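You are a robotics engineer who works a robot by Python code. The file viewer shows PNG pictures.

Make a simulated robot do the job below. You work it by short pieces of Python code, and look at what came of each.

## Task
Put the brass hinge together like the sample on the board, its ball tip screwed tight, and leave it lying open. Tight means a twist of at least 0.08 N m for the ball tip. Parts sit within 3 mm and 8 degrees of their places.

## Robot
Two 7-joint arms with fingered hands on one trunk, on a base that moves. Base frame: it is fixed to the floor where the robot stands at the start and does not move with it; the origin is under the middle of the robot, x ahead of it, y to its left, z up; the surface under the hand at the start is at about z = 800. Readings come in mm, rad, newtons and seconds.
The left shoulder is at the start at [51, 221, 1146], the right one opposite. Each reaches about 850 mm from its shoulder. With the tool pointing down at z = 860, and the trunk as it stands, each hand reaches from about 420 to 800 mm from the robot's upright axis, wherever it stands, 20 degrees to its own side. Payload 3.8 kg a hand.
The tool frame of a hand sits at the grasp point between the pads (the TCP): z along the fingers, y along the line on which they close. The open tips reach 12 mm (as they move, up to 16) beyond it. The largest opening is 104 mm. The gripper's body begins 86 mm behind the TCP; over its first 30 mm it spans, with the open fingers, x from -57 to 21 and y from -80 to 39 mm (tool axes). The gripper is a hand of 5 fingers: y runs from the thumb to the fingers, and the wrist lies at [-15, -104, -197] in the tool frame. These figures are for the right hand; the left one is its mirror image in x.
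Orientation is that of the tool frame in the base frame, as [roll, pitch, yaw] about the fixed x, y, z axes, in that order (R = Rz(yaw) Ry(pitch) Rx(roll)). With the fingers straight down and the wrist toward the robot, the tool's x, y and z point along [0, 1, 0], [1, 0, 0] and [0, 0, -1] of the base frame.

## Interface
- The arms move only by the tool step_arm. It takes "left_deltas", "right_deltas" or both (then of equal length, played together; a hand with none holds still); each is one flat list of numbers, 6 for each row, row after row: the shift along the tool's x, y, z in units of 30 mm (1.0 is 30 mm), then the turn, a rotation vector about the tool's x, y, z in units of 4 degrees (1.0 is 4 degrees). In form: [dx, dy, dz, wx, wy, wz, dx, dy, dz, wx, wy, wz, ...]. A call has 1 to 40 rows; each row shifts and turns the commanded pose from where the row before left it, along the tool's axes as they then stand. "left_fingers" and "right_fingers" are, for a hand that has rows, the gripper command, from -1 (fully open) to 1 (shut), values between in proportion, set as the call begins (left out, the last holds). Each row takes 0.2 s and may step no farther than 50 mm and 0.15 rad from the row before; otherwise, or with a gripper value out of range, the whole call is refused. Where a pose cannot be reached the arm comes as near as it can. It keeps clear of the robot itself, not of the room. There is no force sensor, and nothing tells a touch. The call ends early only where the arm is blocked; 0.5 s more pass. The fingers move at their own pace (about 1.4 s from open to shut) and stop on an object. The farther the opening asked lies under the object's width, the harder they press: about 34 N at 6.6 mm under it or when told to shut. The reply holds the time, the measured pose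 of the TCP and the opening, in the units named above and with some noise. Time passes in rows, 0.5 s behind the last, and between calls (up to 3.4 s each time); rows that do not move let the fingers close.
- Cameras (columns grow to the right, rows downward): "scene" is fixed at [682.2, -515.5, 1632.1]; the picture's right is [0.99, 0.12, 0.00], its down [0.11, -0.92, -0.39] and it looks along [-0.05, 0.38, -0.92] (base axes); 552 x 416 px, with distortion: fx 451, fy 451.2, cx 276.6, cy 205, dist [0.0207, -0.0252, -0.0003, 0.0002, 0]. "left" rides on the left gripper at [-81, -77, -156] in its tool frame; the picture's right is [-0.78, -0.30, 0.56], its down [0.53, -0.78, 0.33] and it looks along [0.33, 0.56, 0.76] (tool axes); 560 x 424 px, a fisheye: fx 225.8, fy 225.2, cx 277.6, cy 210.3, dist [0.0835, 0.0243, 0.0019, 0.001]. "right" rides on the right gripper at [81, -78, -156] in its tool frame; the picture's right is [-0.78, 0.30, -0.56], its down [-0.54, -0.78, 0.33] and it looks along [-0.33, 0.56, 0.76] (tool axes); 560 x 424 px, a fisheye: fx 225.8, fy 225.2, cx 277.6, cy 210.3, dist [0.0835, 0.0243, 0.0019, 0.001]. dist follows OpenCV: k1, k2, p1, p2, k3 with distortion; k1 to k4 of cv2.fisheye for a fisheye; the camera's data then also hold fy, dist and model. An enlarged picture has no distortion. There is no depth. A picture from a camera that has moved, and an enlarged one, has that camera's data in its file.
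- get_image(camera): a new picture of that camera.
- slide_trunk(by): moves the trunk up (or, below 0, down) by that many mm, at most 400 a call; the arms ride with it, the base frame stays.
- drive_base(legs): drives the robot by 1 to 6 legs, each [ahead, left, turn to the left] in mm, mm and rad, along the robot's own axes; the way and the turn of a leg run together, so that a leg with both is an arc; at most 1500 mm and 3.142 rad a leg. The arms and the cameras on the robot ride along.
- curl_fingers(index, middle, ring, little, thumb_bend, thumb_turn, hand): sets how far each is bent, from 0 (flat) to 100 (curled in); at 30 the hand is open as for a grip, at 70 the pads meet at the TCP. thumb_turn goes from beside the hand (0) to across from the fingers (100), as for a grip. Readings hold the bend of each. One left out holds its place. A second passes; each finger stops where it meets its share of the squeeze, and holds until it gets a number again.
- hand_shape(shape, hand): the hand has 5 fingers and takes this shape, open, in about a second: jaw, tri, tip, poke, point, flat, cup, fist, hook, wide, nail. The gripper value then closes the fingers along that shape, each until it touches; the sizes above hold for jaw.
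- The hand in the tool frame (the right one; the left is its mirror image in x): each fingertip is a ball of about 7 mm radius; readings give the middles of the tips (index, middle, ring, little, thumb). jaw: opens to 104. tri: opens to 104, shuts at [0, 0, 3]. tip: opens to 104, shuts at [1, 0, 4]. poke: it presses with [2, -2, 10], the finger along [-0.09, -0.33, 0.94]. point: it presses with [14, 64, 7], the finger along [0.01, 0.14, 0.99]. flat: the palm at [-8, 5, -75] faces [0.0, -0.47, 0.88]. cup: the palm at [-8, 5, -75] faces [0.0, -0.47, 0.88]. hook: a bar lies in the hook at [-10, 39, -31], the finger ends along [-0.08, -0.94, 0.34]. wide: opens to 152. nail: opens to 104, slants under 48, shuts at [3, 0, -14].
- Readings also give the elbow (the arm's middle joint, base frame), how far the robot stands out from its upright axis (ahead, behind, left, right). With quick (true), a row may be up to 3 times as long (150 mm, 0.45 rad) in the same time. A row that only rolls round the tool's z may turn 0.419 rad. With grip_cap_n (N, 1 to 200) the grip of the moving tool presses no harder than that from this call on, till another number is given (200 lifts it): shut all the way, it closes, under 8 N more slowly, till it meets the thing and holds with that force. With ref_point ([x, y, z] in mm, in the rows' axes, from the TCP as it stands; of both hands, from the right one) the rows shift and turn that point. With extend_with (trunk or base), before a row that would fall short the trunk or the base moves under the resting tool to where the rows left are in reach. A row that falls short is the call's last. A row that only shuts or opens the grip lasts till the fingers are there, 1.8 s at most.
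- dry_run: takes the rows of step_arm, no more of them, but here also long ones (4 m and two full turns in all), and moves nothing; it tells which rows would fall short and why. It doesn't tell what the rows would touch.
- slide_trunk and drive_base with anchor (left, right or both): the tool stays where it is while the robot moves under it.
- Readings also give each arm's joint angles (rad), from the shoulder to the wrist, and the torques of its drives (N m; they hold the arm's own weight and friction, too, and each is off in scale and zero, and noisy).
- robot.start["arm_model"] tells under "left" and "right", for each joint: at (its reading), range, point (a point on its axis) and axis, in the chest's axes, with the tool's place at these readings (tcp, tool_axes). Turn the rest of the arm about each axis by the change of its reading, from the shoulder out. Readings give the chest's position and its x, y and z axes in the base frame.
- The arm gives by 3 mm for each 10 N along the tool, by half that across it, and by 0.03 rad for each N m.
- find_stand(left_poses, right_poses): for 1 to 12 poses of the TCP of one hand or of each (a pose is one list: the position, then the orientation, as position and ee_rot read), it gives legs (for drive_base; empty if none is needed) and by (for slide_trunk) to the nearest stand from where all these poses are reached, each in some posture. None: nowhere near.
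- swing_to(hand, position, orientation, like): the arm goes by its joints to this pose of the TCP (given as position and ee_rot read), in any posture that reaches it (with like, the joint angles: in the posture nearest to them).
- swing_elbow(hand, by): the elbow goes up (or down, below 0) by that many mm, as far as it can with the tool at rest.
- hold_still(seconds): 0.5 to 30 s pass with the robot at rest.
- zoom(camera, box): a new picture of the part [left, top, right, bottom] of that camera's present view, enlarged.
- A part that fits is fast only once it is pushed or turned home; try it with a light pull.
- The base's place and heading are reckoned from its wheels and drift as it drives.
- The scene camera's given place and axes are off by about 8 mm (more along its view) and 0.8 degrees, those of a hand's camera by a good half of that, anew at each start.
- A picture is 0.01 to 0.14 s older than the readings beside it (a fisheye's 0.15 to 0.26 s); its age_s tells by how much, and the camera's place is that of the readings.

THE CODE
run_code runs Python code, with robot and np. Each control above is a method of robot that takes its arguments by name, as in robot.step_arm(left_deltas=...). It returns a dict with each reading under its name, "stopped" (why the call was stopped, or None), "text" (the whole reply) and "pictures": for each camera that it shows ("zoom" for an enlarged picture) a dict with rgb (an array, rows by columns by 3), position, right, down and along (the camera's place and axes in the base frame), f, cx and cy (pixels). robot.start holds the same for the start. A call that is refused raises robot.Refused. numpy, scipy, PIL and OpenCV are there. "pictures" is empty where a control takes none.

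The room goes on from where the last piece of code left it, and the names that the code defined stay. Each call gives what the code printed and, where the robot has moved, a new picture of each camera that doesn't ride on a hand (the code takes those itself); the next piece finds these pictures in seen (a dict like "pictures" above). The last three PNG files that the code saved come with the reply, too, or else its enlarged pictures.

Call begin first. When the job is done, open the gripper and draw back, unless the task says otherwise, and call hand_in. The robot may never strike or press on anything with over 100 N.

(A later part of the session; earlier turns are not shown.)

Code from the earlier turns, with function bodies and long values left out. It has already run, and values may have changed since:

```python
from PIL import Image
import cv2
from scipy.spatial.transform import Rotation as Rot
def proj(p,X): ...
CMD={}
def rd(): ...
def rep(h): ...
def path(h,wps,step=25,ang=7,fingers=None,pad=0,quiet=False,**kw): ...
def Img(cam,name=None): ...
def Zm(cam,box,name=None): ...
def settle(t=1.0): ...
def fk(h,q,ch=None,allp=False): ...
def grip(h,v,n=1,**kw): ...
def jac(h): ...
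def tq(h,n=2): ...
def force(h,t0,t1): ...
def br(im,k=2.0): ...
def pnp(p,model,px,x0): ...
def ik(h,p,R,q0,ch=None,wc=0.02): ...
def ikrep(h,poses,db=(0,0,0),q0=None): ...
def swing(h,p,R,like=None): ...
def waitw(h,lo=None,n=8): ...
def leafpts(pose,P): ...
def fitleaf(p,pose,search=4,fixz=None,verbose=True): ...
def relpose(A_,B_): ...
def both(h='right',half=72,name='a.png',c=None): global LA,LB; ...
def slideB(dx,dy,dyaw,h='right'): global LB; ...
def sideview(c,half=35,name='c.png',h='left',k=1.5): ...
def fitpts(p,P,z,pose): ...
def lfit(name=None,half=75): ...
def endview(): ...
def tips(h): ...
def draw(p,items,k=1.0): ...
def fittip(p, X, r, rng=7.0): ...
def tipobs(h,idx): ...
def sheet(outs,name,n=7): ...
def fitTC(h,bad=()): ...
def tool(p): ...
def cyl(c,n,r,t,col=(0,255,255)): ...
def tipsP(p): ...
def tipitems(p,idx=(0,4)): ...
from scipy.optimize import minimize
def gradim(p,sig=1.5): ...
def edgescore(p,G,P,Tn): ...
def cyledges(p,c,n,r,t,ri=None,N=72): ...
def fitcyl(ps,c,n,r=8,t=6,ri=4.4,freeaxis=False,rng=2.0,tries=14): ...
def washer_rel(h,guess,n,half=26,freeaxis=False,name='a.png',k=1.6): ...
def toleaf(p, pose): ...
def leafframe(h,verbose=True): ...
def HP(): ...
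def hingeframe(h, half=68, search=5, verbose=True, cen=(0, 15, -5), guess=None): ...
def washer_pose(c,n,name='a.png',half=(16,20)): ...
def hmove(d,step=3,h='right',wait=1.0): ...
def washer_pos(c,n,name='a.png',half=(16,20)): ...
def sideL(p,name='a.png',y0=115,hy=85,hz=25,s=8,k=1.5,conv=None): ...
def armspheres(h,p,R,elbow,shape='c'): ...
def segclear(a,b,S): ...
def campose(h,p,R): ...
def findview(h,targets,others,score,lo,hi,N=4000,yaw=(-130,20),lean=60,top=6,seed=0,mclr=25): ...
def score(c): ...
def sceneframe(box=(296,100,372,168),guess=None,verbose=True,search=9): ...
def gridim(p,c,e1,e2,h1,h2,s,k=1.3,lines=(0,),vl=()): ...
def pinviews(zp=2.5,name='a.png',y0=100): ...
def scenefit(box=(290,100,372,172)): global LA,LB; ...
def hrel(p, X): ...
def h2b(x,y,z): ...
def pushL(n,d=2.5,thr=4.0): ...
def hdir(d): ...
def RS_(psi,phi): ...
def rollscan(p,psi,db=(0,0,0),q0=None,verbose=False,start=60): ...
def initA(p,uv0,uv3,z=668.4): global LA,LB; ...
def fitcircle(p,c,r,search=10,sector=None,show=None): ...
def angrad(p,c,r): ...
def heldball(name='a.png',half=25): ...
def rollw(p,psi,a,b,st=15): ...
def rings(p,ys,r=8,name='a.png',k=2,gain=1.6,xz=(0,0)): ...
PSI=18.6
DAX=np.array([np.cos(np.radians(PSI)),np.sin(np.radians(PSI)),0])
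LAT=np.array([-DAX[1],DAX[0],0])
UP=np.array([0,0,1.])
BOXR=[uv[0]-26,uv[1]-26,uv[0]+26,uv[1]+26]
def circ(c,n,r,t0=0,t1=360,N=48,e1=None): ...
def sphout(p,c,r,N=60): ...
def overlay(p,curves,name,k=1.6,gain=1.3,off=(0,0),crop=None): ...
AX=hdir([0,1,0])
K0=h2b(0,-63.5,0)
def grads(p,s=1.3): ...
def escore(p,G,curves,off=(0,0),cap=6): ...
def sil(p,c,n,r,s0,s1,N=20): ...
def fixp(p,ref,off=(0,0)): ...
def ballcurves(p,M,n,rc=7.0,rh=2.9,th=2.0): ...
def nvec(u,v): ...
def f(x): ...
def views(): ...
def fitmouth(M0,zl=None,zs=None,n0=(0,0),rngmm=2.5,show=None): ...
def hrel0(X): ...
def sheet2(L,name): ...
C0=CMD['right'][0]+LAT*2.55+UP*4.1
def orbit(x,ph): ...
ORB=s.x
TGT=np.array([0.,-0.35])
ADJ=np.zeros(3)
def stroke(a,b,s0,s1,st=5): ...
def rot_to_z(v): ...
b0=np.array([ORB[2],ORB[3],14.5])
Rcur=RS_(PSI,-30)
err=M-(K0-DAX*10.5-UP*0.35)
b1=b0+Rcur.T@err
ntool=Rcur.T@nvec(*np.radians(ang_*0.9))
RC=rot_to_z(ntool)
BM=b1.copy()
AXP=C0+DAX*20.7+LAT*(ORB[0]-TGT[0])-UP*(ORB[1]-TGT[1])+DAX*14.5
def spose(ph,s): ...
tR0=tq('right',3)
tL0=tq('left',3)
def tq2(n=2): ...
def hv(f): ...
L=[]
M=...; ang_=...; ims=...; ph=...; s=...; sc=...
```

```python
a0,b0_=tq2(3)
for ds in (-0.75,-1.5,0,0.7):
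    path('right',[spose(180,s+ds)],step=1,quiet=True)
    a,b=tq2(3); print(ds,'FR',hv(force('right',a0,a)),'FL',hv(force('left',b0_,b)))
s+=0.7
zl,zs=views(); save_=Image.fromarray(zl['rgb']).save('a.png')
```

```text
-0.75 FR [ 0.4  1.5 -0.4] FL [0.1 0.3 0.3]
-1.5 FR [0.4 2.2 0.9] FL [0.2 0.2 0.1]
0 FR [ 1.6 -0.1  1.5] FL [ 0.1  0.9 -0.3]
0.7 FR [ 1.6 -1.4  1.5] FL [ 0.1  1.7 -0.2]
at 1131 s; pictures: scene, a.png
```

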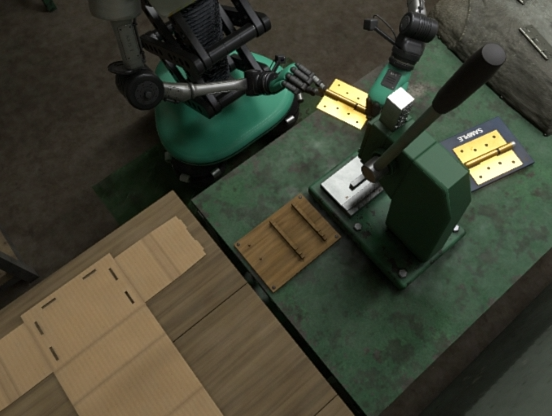

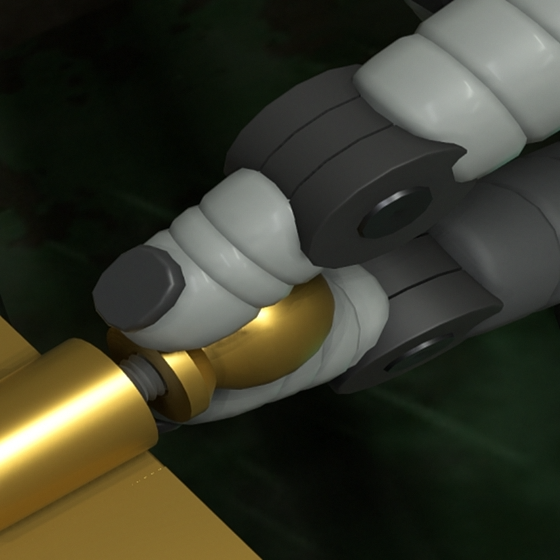

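```python
def crop(z,box=(60,290,260,470),k=2.5):
    return cv2.resize(np.clip(z['rgb'][box[1]:box[3],box[0]:box[2]]*1.5,0,255).astype(np.uint8),None,fx=k,fy=k,interpolation=cv2.INTER_CUBIC)
def crops(z): return crop(z,(280,170,440,314),3.125)
L=[[crop(zl),crops(zs)]]
a0,b0_=tq2(3)
for ds in (-2.0,-3.7):
    path('right',[spose(180,s+ds)],step=1,quiet=True)
    a,b=tq2(3); print(ds,'FR',hv(force('right',a0,a)),'FL',hv(force('left',b0_,b)))
    zl,zs=views(); L.append([crop(zl),crops(zs)])
sheet2(L,'a.png')
```

```text
-2.0 FR [-0.9  2.8 -0.2] FL [-0.3 -1.9  0.5]
-3.7 FR [-1.2  5.6 -0.4] FL [-0.9 -2.8  1.3]
at 1137 s; pictures: scene, a.png
```

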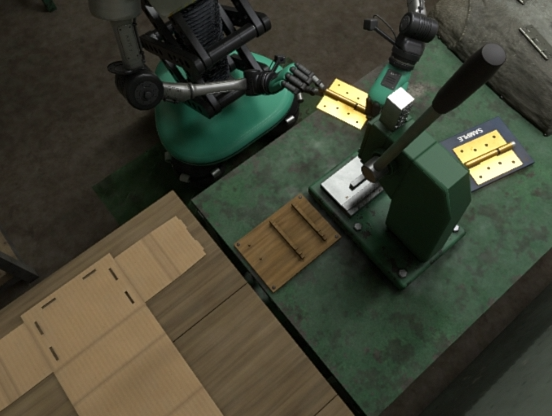

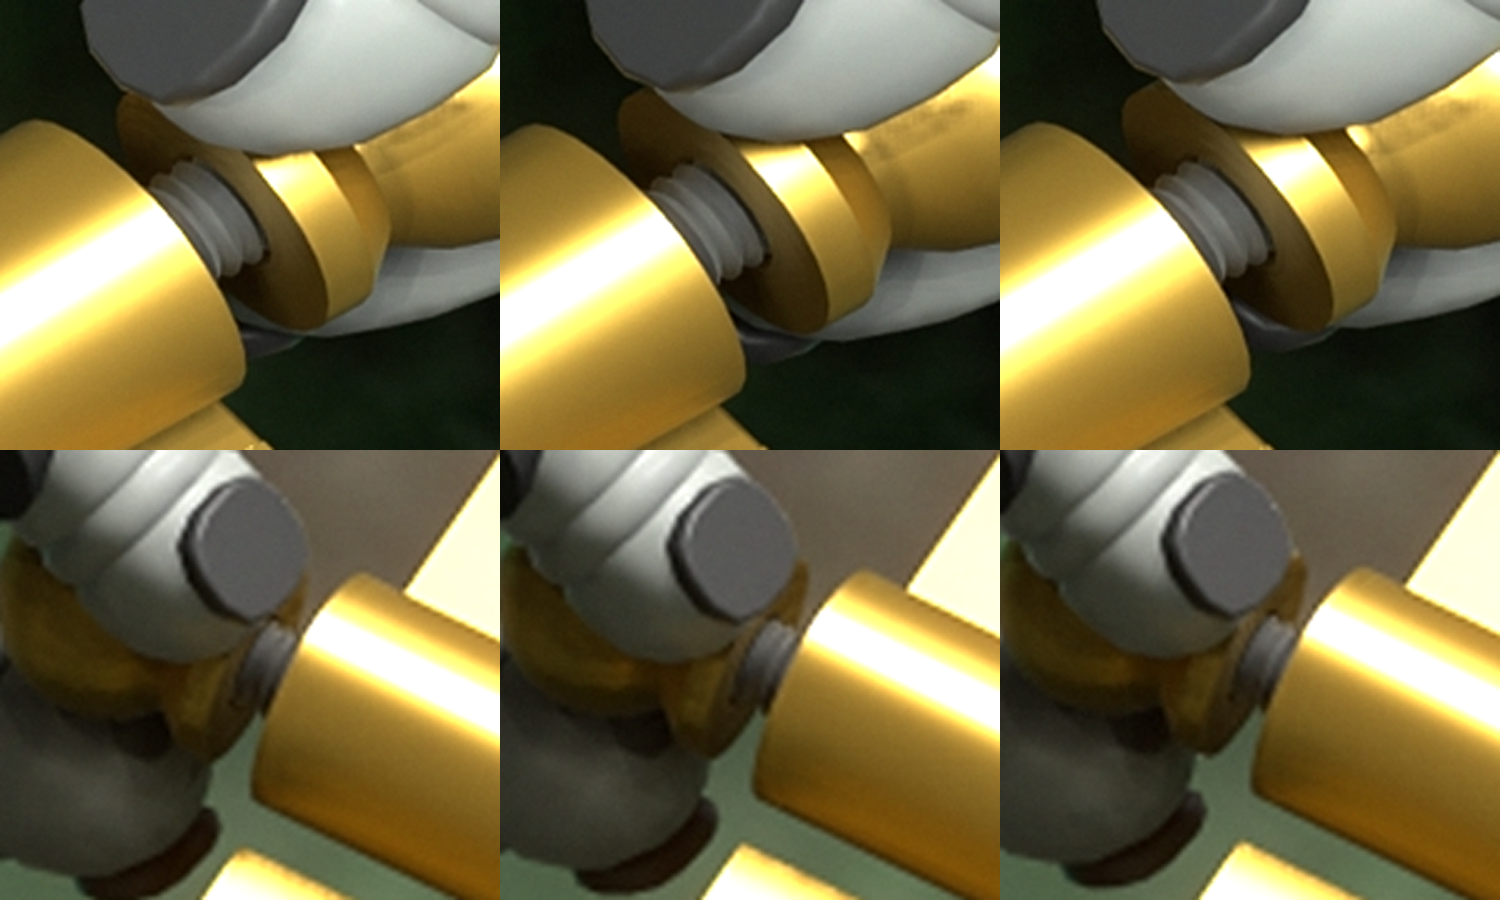

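```python
path('right',[spose(180,-3.9)],step=1,quiet=True); settle(0.6)
def balltool(show=None,y=None):
    z=Zm('right',BOXR); c,r,e=fitcircle(z,(340,229),89,search=14,sector=[(170,60)])
    m,al=angrad(z,c,r); o,R=tool(z); oc=R.T@(z['position']-o); d=R.T@m
    out={'r8':oc+d*8/np.sin(al)}
    if y is not None: out['y']=oc+d*(y-oc[1])/d[1]
    if show: Image.fromarray(np.clip(z['rgb']*1.4,0,255).astype(np.uint8)).save(show)
    return out,c,r,e
tt=np.array(rd()['right_fingertips'])[[0,4]]; print(tt)
print(balltool('a.png',y=(tt[0,1]+tt[1,1])/2+0.5))
bL0=tq2(3)[1]
grip('right',0.45); waitw('right')
print('FL change on release',hv(force('left',bL0,tq2(3)[1])))
zl,zs=views(); Image.fromarray(zl['rgb']).save('b.png'); Image.fromarray(zs['rgb']).save('c.png')
```

```text
[[  1.5  10.7   4.5]
 [  1.  -11.8   2.5]]
({'r8': array([ 3.56, -3.25, -1.3 ]), 'y': array([ 0.36, -0.05,  5.41])}, array([335.61, 236.03]), np.float64(92.8585862137513), np.float64(2.117138080888992))
grip 0.45 w 33.0 bend [58.0, 94.0, 97.0, 97.0, 57.0, 100.0] tips [[0.3, 22.5, 4.3], [-9.6, -3.4, -48.7], [-24.4, -6.1, -58.0], [-36.0, -7.8, -62.9], [0.4, -21.6, 1.5]]
width 30.0 [[0.3, 22.5, 4.3], [-9.2, -3.8, -47.9], [-25.5, -6.7, -55.9], [-36.4, -8.1, -62.3], [0.7, -22.1, 2.9]]
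FL change on release [-0.7  2.9 -0.6]
at 1144 s; pictures: scene, a.png, b.png, c.png
```

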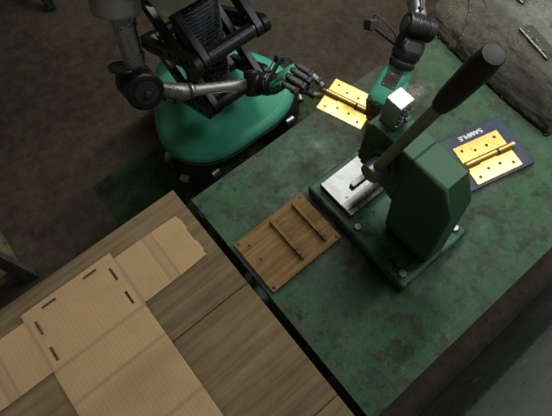

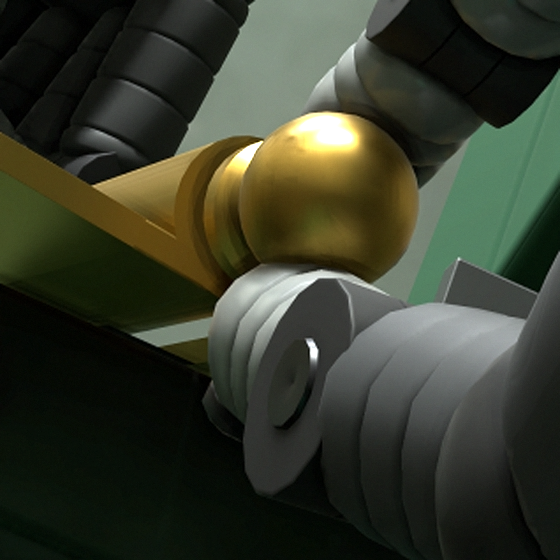

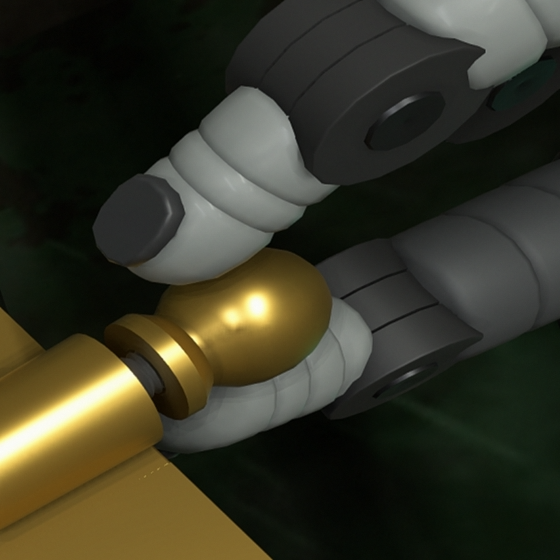

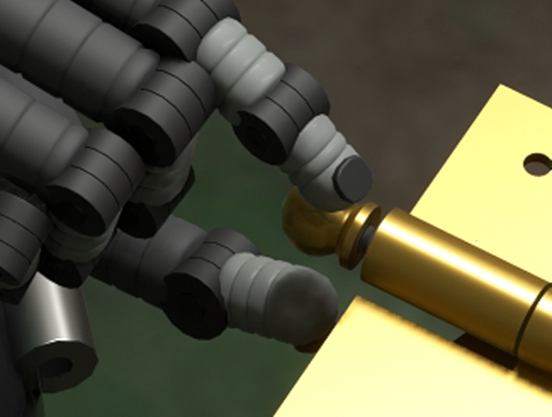

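```python
def fitgap(show=None,s0=None):
    zl,zs=views()
    M,ang_,sc,ims=fitmouth(K0+DAX*(s0 if s0 is not None else -3.5),zl,zs,rngmm=1.8)
    # knuckle end
    Gl,Gs=grads(zl,1.4),grads(zs,1.3)
    def f(x):
        K=K0-LAT*x[0]+DAX*x[1]
        return -(escore(zl,Gl,[circ(K,AX,8,-60,100,N=30)]+sil(zl,K,AX,8,0,14)+[np.array([K-LAT*q-UP*5 for q in np.arange(-24,-11,1.)])])+0.6*escore(zs,Gs,[circ(K,AX,8,-120,50,N=30)]+sil(zs,K,AX,8,0,25)))
    X=[np.array([a,b]) for a in np.arange(-3,3.1,.75) for b in np.arange(-3,3.1,.75)]
    x0=X[int(np.argmin([f(x) for x in X]))]
    x=minimize(f,x0,method='Nelder-Mead',options={'xatol':0.02,'initial_simplex':np.vstack([x0,x0+np.eye(2)*0.3])}).x
    K=K0-LAT*x[0]+DAX*x[1]; n=nvec(*np.radians(ang_))
    cs=[circ(M,n,7.08),circ(K,AX,8)]
    i1=overlay(zl,cs,None,k=2.0)[2*250:2*490,2*30:2*330]; i2=overlay(zs,cs,None,k=2.5)[int(2.5*150):int(2.5*342),int(2.5*230):int(2.5*470)]
    if show: Image.fromarray(np.hstack([i1,i2[:480]])).save(show)
    m=hrel0(M); print('mouth',m,'ang',ang_,'sc',round(sc,2),'knuckle',np.round(x,2),'gap',round(x[1]-m[1],2))
    return m,x,[i1,i2]
path('right',[spose(180,-9)],step=3,quiet=True)
RC=np.eye(3); BM=np.array([1.5,-0.8,15.7])
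path('right',[spose(180,-8)]+stroke(180,-30,-8,-8,6.5),ang=7); settle(0.6)
m,kx,_=fitgap('a.png')
```

```text
right pos [-42.86 408.97 671.  ] err [ 2.3 -0.2 -1.3] rot err deg [-0.52  0.04  0.19] w 30.0 elbow [-147.  111.  844.] q [ 1.37  0.13 -2.    1.93 -0.03 -1.83 -1.77]
mouth [-1.14 -4.64 -0.82] ang [-0.3  -0.36] sc 4.36 knuckle [-1.28 -0.14] gap 4.49
at 1153 s; pictures: scene, a.png
```

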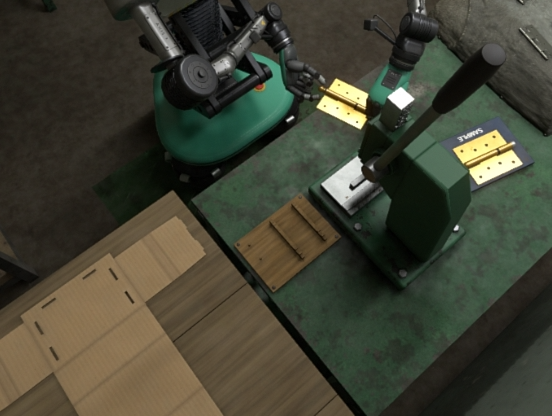

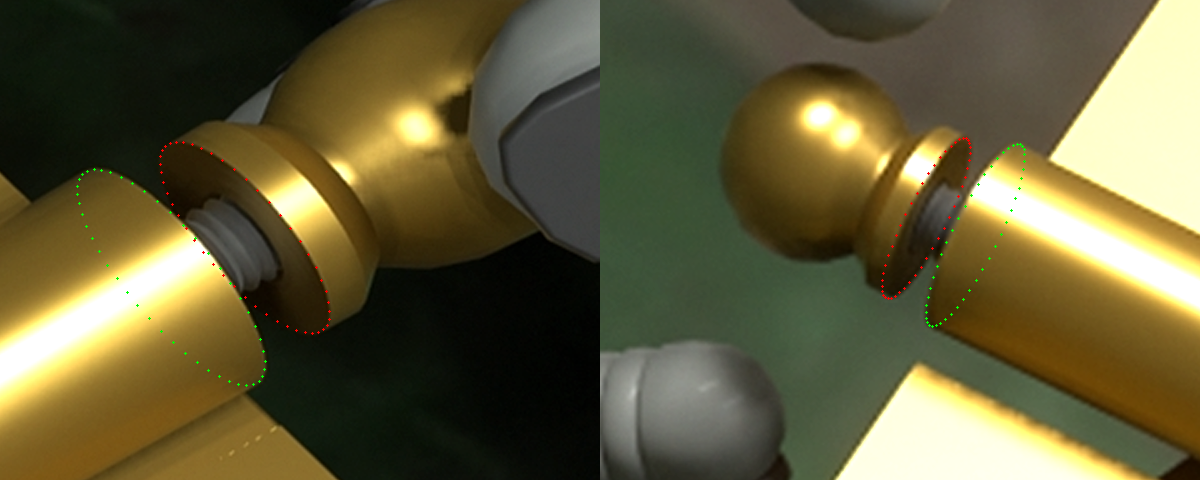

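```python
def do_stroke(m,a=-30,b=180,cap=8,pitch=1.0,checks=(75,),lim=7):
    global ADJ
    ADJ=-LAT*m[0]*0.7
    s=m[1]
    path('right',[spose(a,s)],step=3,quiet=True)
    b0=tq2(2)[1]
    grip('right',1.0,grip_cap_n=cap); waitw('right')
    ph=a
    for ph2 in list(checks)+[b]:
        s2=s+(ph2-ph)/360.*pitch
        path('right',stroke(ph,ph2,s,s2,4),ang=7,quiet=True); ph,s=ph2,s2
        fL=force('left',b0,tq2(1)[1]); r=rd()
        print(' phi',ph,'FL',hv(fL),'w',r['right_width'],r['right_fingertips'][0],r['right_fingertips'][4],'wl',r['left_width'])
        if np.linalg.norm(fL)>lim: print('force stop'); break
    return ph,s
def back(ph,s,a=-30):
    grip('right',0.45); waitw('right')
    path('right',[spose(ph,s-4)]+stroke(ph,a,s-4,s-4,6.5),ang=7,quiet=True); settle(0.6)
ph,s=do_stroke(m,checks=(30,100))
zl,zs=views(); Image.fromarray(zl['rgb']).save('b.png')
back(ph,s)
m,kx,_=fitgap('a.png',s)
```

```text
grip 1.0 w 10.0 bend [67.0, 96.0, 98.0, 99.0, 65.0, 100.0] tips [[1.6, 9.4, 3.8], [-9.1, -3.2, -51.7], [-24.7, -7.6, -60.2], [-36.1, -8.4, -66.4], [-0.3, -15.1, 2.8]]
width 9.7 [[1.1, 9.4, 4.1], [-8.9, -1.3, -56.5], [-24.9, -4.4, -64.1], [-37.1, -6.4, -68.6], [-0.3, -15.1, 2.8]]
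 phi 30 FL [-1.2 -1.   0.7] w 9.1 [0.8, 8.6, 3.3] [-0.1, -16.0, 2.7] wl 9.7
 phi 100 FL [ 0.4 -0.7  2.3] w 10.3 [1.4, 8.8, 4.0] [-1.3, -15.1, 2.7] wl 10.5
 phi 180 FL [-0.4 -1.1  0.7] w 8.3 [1.7, 11.3, 3.5] [2.1, -12.7, 2.3] wl 10.4
grip 0.45 w 30.2 bend [58.0, 95.0, 97.0, 97.0, 58.0, 100.0] tips [[-0.6, 21.7, 4.2], [-7.2, -4.0, -50.2], [-24.7, -5.6, -57.7], [-37.0, -8.2, -62.3], [1.1, -22.4, 3.2]]
width 30.3 [[-0.6, 21.7, 4.2], [-8.5, -4.0, -46.1], [-24.4, -7.1, -55.6], [-36.3, -8.4, -62.5], [1.1, -22.4, 3.2]]
mouth [-4.53 -3.68 -0.76] ang [-2.23 -1.61] sc 4.18 knuckle [-0.32 -0.02] gap 3.66
at 1180 s; pictures: scene, b.png, a.png
```

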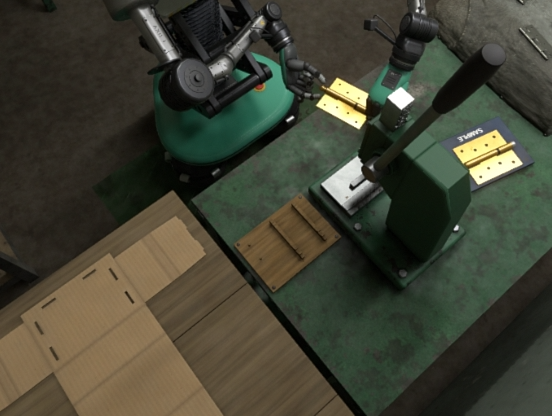

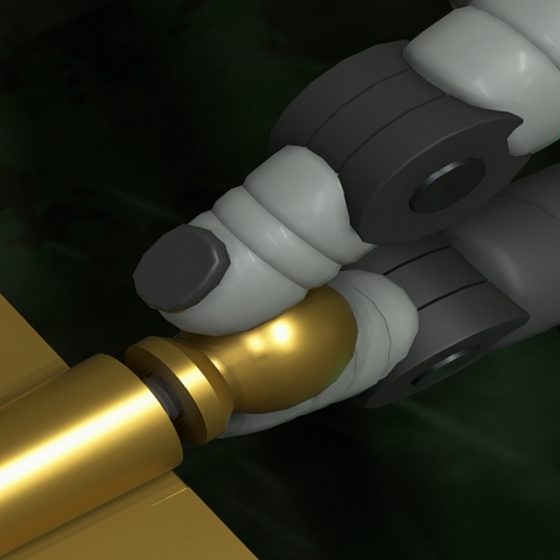

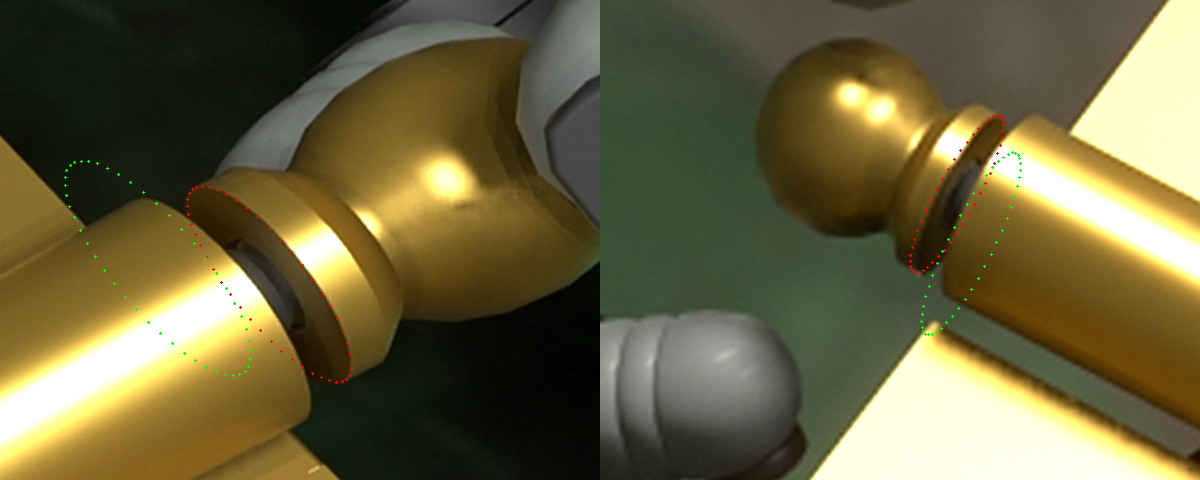

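```python
def fitgap(show=None,s0=-3.5,x0=0.):
    zl,zs=views()
    M,ang_,sc,ims=fitmouth(K0+DAX*s0-LAT*x0,zl,zs,rngmm=2.2)
    m=hrel0(M)
    Gl,Gs=grads(zl,1.4),grads(zs,1.3)
    def geo(x):
        n=AX+LAT*x[0]/132; n/=np.linalg.norm(n); return K0-LAT*x[0]+DAX*x[1],n
    def f(x):
        K,n=geo(x)
        return -(escore(zl,Gl,[circ(K,n,8,-60,100,N=30)]+sil(zl,K,n,8,0,14))+0.6*escore(zs,Gs,[circ(K,n,8,-120,50,N=30)]+sil(zs,K,n,8,0,25)))
    X=[np.array([a+m[0],b]) for a in np.arange(-1.5,1.6,.5) for b in np.arange(-2,2.1,.5)]
    x0=X[int(np.argmin([f(x) for x in X]))]
    x=minimize(f,x0,method='Nelder-Mead',options={'xatol':0.02,'initial_simplex':np.vstack([x0,x0+np.eye(2)*0.3])}).x
    K,nk=geo(x); n=nvec(*np.radians(ang_))
    cs=[circ(M,n,7.08),circ(K,nk,8)]
    i1=overlay(zl,cs,None,k=2.0)[2*250:2*490,2*30:2*330]; i2=overlay(zs,cs,None,k=2.5)[int(2.5*150):int(2.5*342),int(2.5*230):int(2.5*470)]
    if show: Image.fromarray(np.hstack([i1,i2[:480]])).save(show)
    print('mouth',m,'ang',ang_,'sc',round(sc,2),'knuckle',np.round(x,2),'gap',round(x[1]-m[1],2))
    return m,x,[i1,i2]
m,kx,_=fitgap('a.png',-3.5,-4.5)
def ballxy(zdes,guess=(1,-1),show=None):
    z=Zm('right',BOXR); o,R=tool(z); X=o+R@np.array([guess[0],guess[1],zdes]); uv=proj(z,X)
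    G=grads(z,1.6)
    f=lambda x:-escore(z,G,[sphout(z,o+R@np.array([x[0],x[1],zdes]),x[2])])
    XX=[np.array([guess[0]+a,guess[1]+b,8.15]) for a in np.arange(-4,4.1,.5) for b in np.arange(-4,4.1,.5)]
    x0=XX[int(np.argmin([f(x) for x in XX]))]
    s=minimize(f,x0,method='Nelder-Mead',options={'xatol':0.02,'initial_simplex':np.vstack([x0,x0+np.eye(3)*0.2])})
    if show: overlay(z,[sphout(z,o+R@np.array([s.x[0],s.x[1],zdes]),s.x[2])],show,k=1.0)
    return s.x,-s.fun
ADJ=-LAT*m[0]
path('right',[spose(-38,m[1]-3),spose(-30,m[1])],step=2,ang=3,quiet=True); settle(0.6)
print(ballxy(4.5,show='b.png'), rd()['right_fingertips'][0],rd()['right_fingertips'][4])
```

```text
mouth [-4.52 -3.67 -0.73] ang [-2.11 -1.6 ] sc 4.14 knuckle [-4.68 -0.59] gap 3.08
(array([ 2.72, -1.48,  8.02]), np.float64(3.007328176148249)) [-0.6, 21.7, 4.2] [1.1, -22.4, 3.2]
at 1182 s; pictures: scene, a.png, b.png
```

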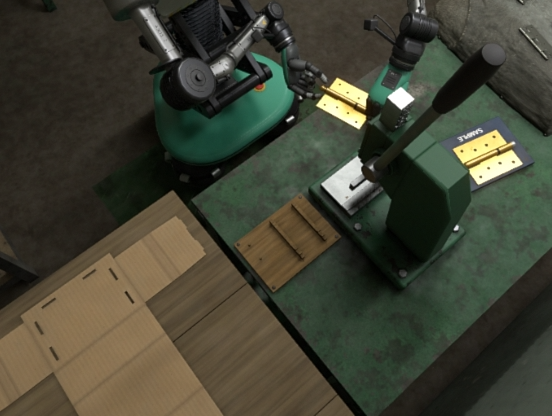

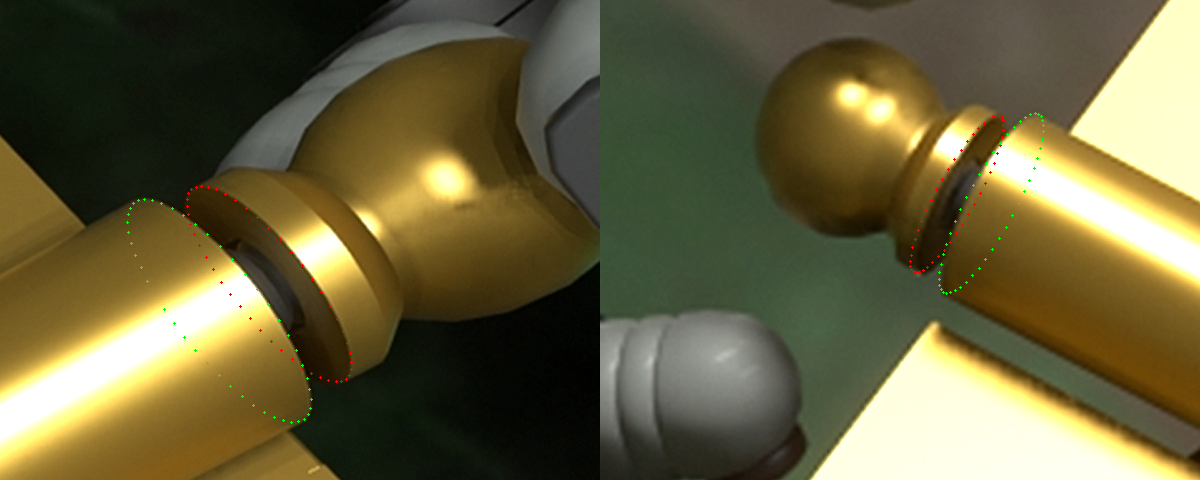

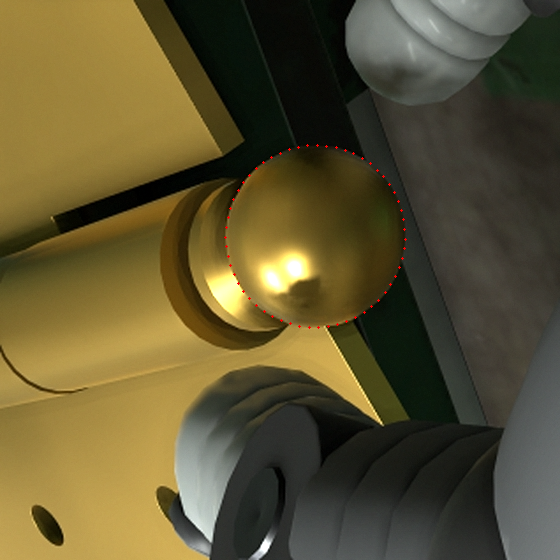

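```python
def regrip_center(m,a=-30,zdes=4.5,want=(1.0,-1.3),show=None):
    global ADJ,BM
    BM=np.array([want[0],want[1],zdes+11.2])
    ADJ=-LAT*m[0]
    path('right',[spose(a-6,m[1]-2),spose(a,m[1])],step=2,ang=3,quiet=True); settle(0.6)
    for it in range(3):
        x,sc=ballxy(zdes,show=show); e=np.array([x[0]-want[0],x[1]-want[1],0]); print('  ball in tool',np.round(x,2),round(sc,2))
        if np.linalg.norm(e)<0.6 or it==2: break
        ADJ=ADJ+RS_(PSI,a)@np.clip(e,-3,3)
        path('right',[spose(a,m[1])],step=2,quiet=True); settle(0.6)
    print('  ADJ',hv(ADJ))
def do_stroke(m,a=-30,b=180,cap=8,pitch=1.3,checks=(75,),lim=7,adj_end=None):
    global ADJ
    s=m[1]; A0=ADJ.copy(); A1=np.zeros(3) if adj_end is None else adj_end
    b0=tq2(2)[1]
    grip('right',1.0,grip_cap_n=cap); waitw('right')
    ph=a
    for ph2 in list(checks)+[b]:
        w=[]
        for q in np.linspace(ph,ph2,max(1,int(np.ceil(abs(ph2-ph)/4)))+1)[1:]:
            u=min(1,(q-a)/150.); ADJ=A0*(1-u)+A1*u; w.append(spose(q,m[1]+(q-a)/360*pitch))
        path('right',w,ang=7,quiet=True); ph=ph2; s=m[1]+(ph-a)/360*pitch
        fL=force('left',b0,tq2(1)[1]); r=rd()
        print(' phi',ph,'FL',hv(fL),'w',r['right_width'],r['right_fingertips'][0],r['right_fingertips'][4],'wl',r['left_width'],r['left_fingertips'][0],r['left_fingertips'][4])
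        if np.linalg.norm(fL)>lim: print('force stop'); break
    return ph,s
uvh=proj(Img('left'),h2b(0,66,2)); BOXH=[uvh[0]-22,uvh[1]-22,uvh[0]+22,uvh[1]+22]
regrip_center(m)
ph,s=do_stroke(m,checks=(30,100))
back(ph,s)
m,kx,_=fitgap('a.png',s,-1.5)
Zm('left',BOXH,'b.png');
```

```text
ball in tool [ 3.44 -1.66  8.03] 3.01
  ball in tool [ 0.53 -0.89  8.04] 2.96
  ball in tool [ 0.78 -1.82  8.  ] 2.88
  ADJ [-2.8  0.   0.9]
grip 1.0 w 11.6 bend [67.0, 96.0, 98.0, 99.0, 65.0, 100.0] tips [[1.3, 10.7, 4.7], [-7.6, -2.4, -51.1], [-25.7, -6.9, -59.5], [-35.5, -8.2, -66.0], [-0.2, -14.5, 2.9]]
width 11.5 [[1.3, 10.7, 4.7], [-8.2, -1.8, -59.0], [-25.1, -4.9, -64.6], [-36.6, -6.0, -70.0], [-0.2, -14.5, 2.9]]
 phi 30 FL [ 0.2  0.5 -1.6] w 10.8 [1.3, 10.7, 4.7] [-0.9, -15.6, 3.3] wl 10.6 [-1.0, 12.4, 4.0] [-0.8, -13.0, 3.4]
 phi 100 FL [-0.8 -1.5  0.2] w 11.9 [0.1, 10.7, 4.0] [-0.5, -14.2, 1.5] wl 10.3 [-1.0, 12.4, 4.0] [-0.8, -13.0, 3.4]
 phi 180 FL [-0.  -0.7 -0.5] w 12.4 [0.1, 10.7, 4.0] [-0.3, -13.3, 2.3] wl 10.3 [-1.0, 12.4, 4.0] [-0.8, -13.0, 3.4]
grip 0.45 w 27.7 bend [58.0, 95.0, 96.0, 97.0, 60.0, 100.0] tips [[0.6, 21.8, 4.0], [-9.1, -2.4, -50.1], [-25.1, -6.4, -57.6], [-36.0, -8.1, -63.4], [-0.6, -22.5, 3.7]]
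width 27.3 [[0.6, 21.6, 4.0], [-9.9, -3.1, -47.8], [-25.0, -7.0, -55.5], [-35.8, -8.2, -62.1], [-0.6, -22.5, 3.7]]
mouth [-0.7  -3.62 -0.79] ang [-0.27 -1.43] sc 4.23 knuckle [-0.92 -0.73] gap 2.88
at 1215 s; pictures: scene, a.png, b.png
```

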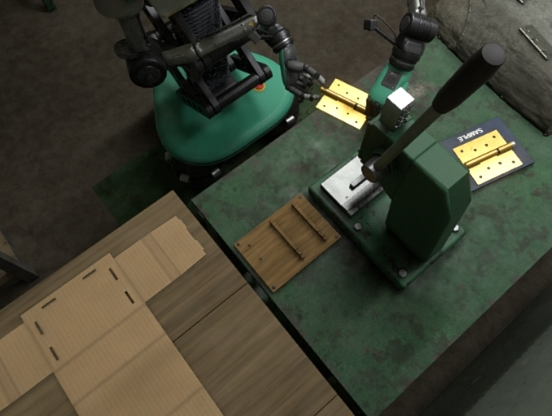

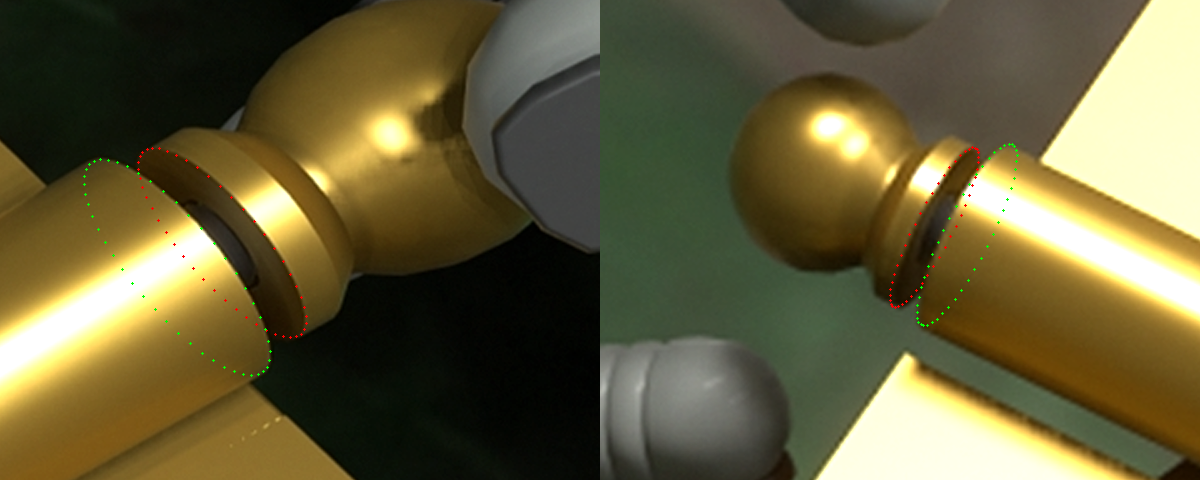

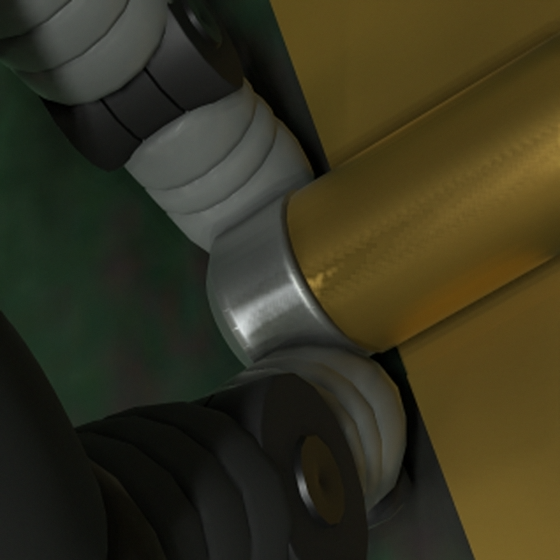

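```python
L=[]
for k in range(2):
    regrip_center(m)
    ph,s=do_stroke(m,checks=(75,),pitch=1.0)
    back(ph,s)
    m,kx,ii=fitgap(None,s,-1.0); zh=Zm('left',BOXH)
    L.append([ii[0],ii[1],zh['rgb'][100:460]])
sheet2(L,'a.png')
```

```text
ball in tool [ 3.33 -3.91  7.98] 3.08
  ball in tool [ 0.22 -0.54  8.02] 3.04
  ball in tool [ 0.91 -2.57  7.97] 2.92
  ADJ [-0.3 -0.   2.4]
grip 1.0 w 10.5 bend [67.0, 97.0, 99.0, 100.0, 65.0, 100.0] tips [[1.2, 9.8, 3.5], [-9.3, -2.6, -53.0], [-24.8, -6.8, -61.8], [-36.3, -7.8, -67.3], [0.1, -15.5, 3.2]]
width 10.4 [[1.2, 9.8, 3.5], [-8.8, -1.5, -57.3], [-25.4, -5.2, -65.5], [-37.3, -6.1, -70.3], [0.1, -15.5, 3.2]]
 phi 75 FL [ 0.4  0.4 -0.8] w 7.8 [1.6, 11.2, 3.7] [-1.0, -14.0, 2.7] wl 10.4 [-1.0, 12.4, 4.0] [-0.8, -13.0, 3.4]
 phi 180 FL [-0.8 -0.4 -0.2] w 9.7 [1.4, 12.6, 4.2] [0.7, -13.1, 2.7] wl 10.4 [-1.0, 12.4, 4.0] [-0.8, -13.0, 3.4]
grip 0.45 w 29.8 bend [58.0, 95.0, 97.0, 97.0, 59.0, 100.0] tips [[0.4, 22.4, 4.4], [-7.9, -3.8, -50.4], [-24.8, -6.3, -58.0], [-36.9, -6.7, -63.6], [0.5, -21.6, 3.0]]
width 29.7 [[0.4, 22.4, 4.4], [-8.0, -4.2, -48.0], [-25.1, -6.8, -54.7], [-36.2, -8.2, -62.1], [0.5, -21.6, 3.0]]
mouth [-0.09 -2.86 -0.89] ang [ 0.5  -0.87] sc 3.94 knuckle [-0.39 -0.81] gap 2.05
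  ball in tool [ 3.76 -4.83  7.97] 3.1
  ball in tool [ 1.77 -2.42  7.94] 2.96
  ball in tool [ 0.82 -0.83  7.96] 3.07
  ADJ [0.9 0.  5.3]
grip 1.0 w 11.8 bend [66.0, 94.0, 96.0, 97.0, 65.0, 100.0] tips [[0.9, 11.0, 3.5], [-7.8, -4.4, -48.9], [-24.7, -7.7, -56.6], [-36.2, -7.8, -63.1], [0.6, -14.0, 3.1]]
width 11.9 [[0.9, 11.0, 3.5], [-7.9, -4.2, -57.0], [-24.7, -6.9, -63.9], [-35.8, -7.2, -70.1], [0.6, -14.0, 3.1]]
 phi 75 FL [-0.2 -0.1  0.2] w 10.8 [0.9, 11.0, 3.5] [-0.1, -15.1, 2.1] wl 10.2 [-1.0, 12.4, 4.0] [-0.8, -13.0, 3.4]
 phi 180 FL [-0.5  0.7  0.2] w 10.2 [1.2, 12.4, 4.7] [0.0, -11.3, 2.0] wl 10.1 [-1.0, 12.4, 4.0] [-0.8, -13.0, 3.4]
grip 0.45 w 27.5 bend [58.0, 95.0, 97.0, 97.0, 60.0, 100.0] tips [[0.0, 21.7, 3.8], [-9.5, -4.2, -50.1], [-24.9, -6.7, -58.0], [-37.2, -7.2, -63.5], [0.2, -21.7, 3.9]]
width 27.4 [[0.0, 21.7, 3.8], [-7.3, -3.6, -47.0], [-25.2, -7.6, -55.3], [-36.9, -8.8, -60.4], [0.2, -21.7, 3.9]]
mouth [ 2.44 -2.36 -0.64] ang [ 1.64 -1.72] sc 4.04 knuckle [ 2.44 -0.73] gap 1.62
at 1277 s; pictures: scene, a.png
```

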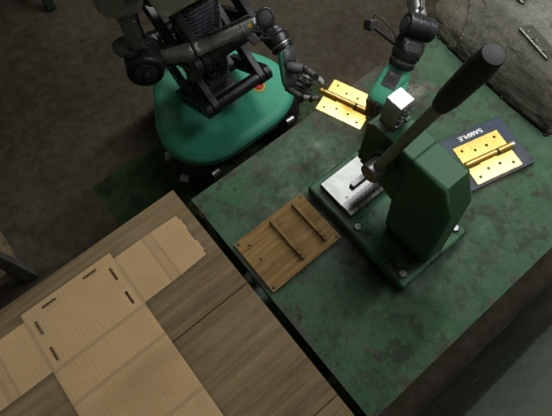

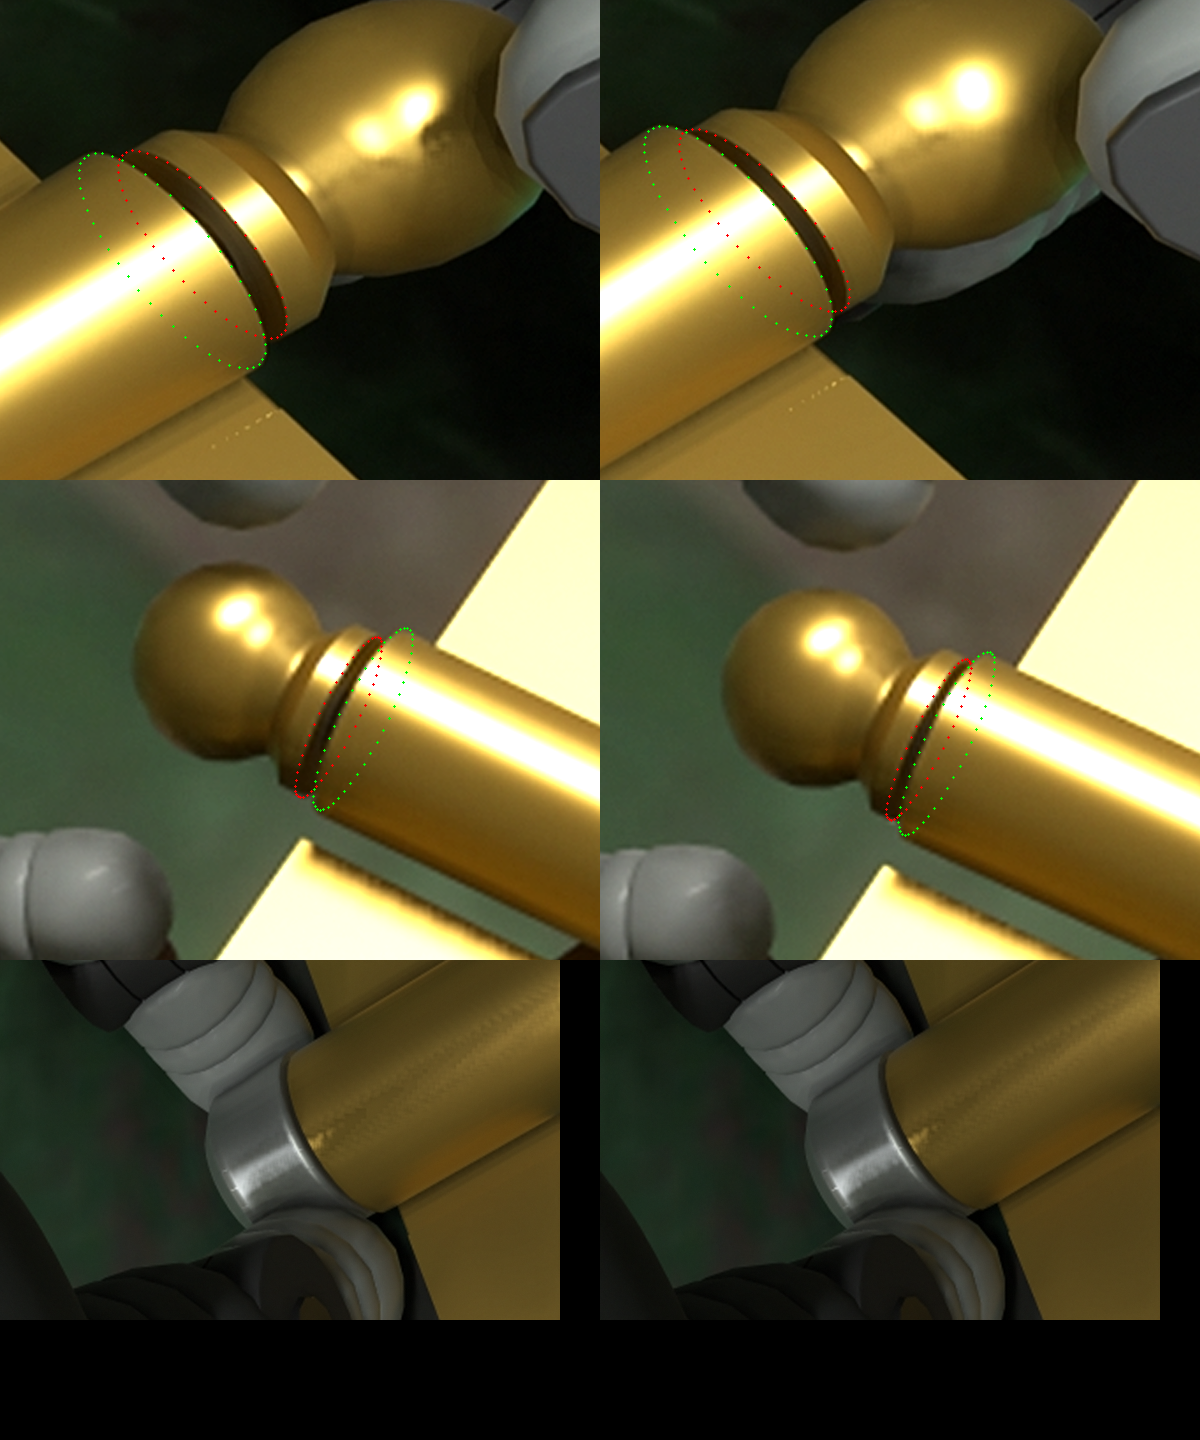

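```python
rep('right'); rep('left')
def tqs(n):
    A=[];Bq=[]
    for i in range(n):
        settle(0.5); r=rd(); A.append(r['right_joint torques']); Bq.append(r['left_joint torques'])
    return np.array(A),np.array(Bq)
A_,B_=tqs(24)
print('R',A_.mean(0),A_.std(0)); print('L',B_.mean(0),B_.std(0))
print(B_[:6])
def wrenchM(h,P,sig):
    # least squares map from joint torque change to the wrench on the hand about bench point P
    J=jac(h); q=np.array(rd()[h+'_joint angles']); p,R=fk(h,q); d=(P-p)/1000
    Jp=J.copy(); Jp[:3]=J[:3]+np.cross(J[3:].T,d).T
    Wt=np.diag(1/sig); A=Wt@Jp.T
    return -np.linalg.pinv(A)@Wt
HEADP=h2b(0,69,0)
sigL=np.maximum(B_.std(0),0.003); ML=wrenchM('left',HEADP,sigL)
w=(B_-B_.mean(0))@ML.T
print('force noise',w[:,:3].std(0),'twist noise',(w[:,3:]@DAX).std())
print(np.round(DAX@ML[3:],2))
```

```text
right pos [-44.81 406.67 666.7 ] err [-1.5  -2.39 -5.42] rot err deg [0.64 0.02 0.3 ] w 27.4 elbow [-379.  103.  710.] q [ 0.34  0.16 -1.17  1.93 -0.87 -1.38 -2.56]
left pos [101.54 455.49 680.9 ] err [ 2.43  0.62 -0.2 ] rot err deg [-0.03 -0.19  0.01] w 10.1 elbow [-186.  751.  905.] q [ 1.41  0.8  -1.26  1.54  1.62 -0.97 -0.67]
R [ 3.34 -4.44  0.67  6.08 -0.84  0.28 -0.09] [0.1  0.15 0.13 0.16 0.02 0.02 0.02]
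L [17.22  2.36  4.67  3.5   0.57  0.13  0.18] [0.5  0.27 0.41 0.21 0.11 0.15 0.03]
[[18.52  2.76  5.08  3.08  0.34  0.36  0.14]
 [17.7   2.55  5.75  3.71  0.4   0.42  0.11]
 [17.97  2.62  5.14  3.4   0.37  0.42  0.12]
 [17.89  2.94  5.23  3.12  0.35  0.41  0.19]
 [18.15  2.52  4.95  3.33  0.36  0.45  0.18]
 [17.7   2.29  4.35  3.64  0.59  0.14  0.17]]
force noise [1.23 0.45 0.67] twist noise 0.14576009800447248
[-0.21  0.53 -0.08  0.2   1.02  1.   -0.86]
at 1289 s; pictures: scene
```

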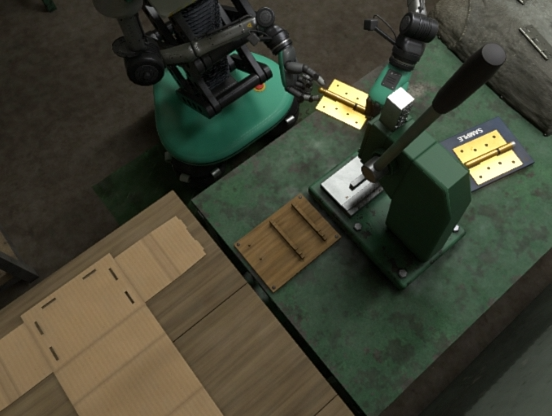

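```python
print(B_[3:12]); print(B_[8:].std(0))
print(hv(force('left',B_[:5].mean(0),B_[8:].mean(0))))
r=rd(); print(r['left_fingertips'],r['left_width'],r['left_bend'])
m,kx,ii=fitgap('a.png',-2.4,2.4); zh=Zm('left',BOXH,'b.png')
```

```text
[[17.89  2.94  5.23  3.12  0.35  0.41  0.19]
 [18.15  2.52  4.95  3.33  0.36  0.45  0.18]
 [17.7   2.29  4.35  3.64  0.59  0.14  0.17]
 [17.04  2.52  4.8   3.48  0.61  0.07  0.26]
 [16.65  2.61  3.84  3.57  0.61  0.09  0.16]
 [16.7   2.39  4.54  3.41  0.66  0.08  0.21]
 [16.91  2.3   4.51  3.75  0.63  0.06  0.14]
 [17.37  2.09  4.23  3.78  0.67  0.1   0.19]
 [16.74  2.34  4.78  3.6   0.66  0.09  0.19]]
[0.21 0.22 0.26 0.19 0.04 0.04 0.03]
[0.3 2.  0.7]
[[-2.9, 11.9, 3.8], [8.2, -2.5, -58.8], [25.0, -4.5, -66.7], [37.3, -6.4, -70.3], [-2.3, -12.8, 3.4]] 10.3 [65.0, 100.0, 100.0, 100.0, 66.0, 100.0]
mouth [ 2.21 -3.37 -0.97] ang [ 2.26 -0.45] sc 3.81 knuckle [ 2.11 -1.15] gap 2.23
at 1289 s; pictures: a.png, b.png
```

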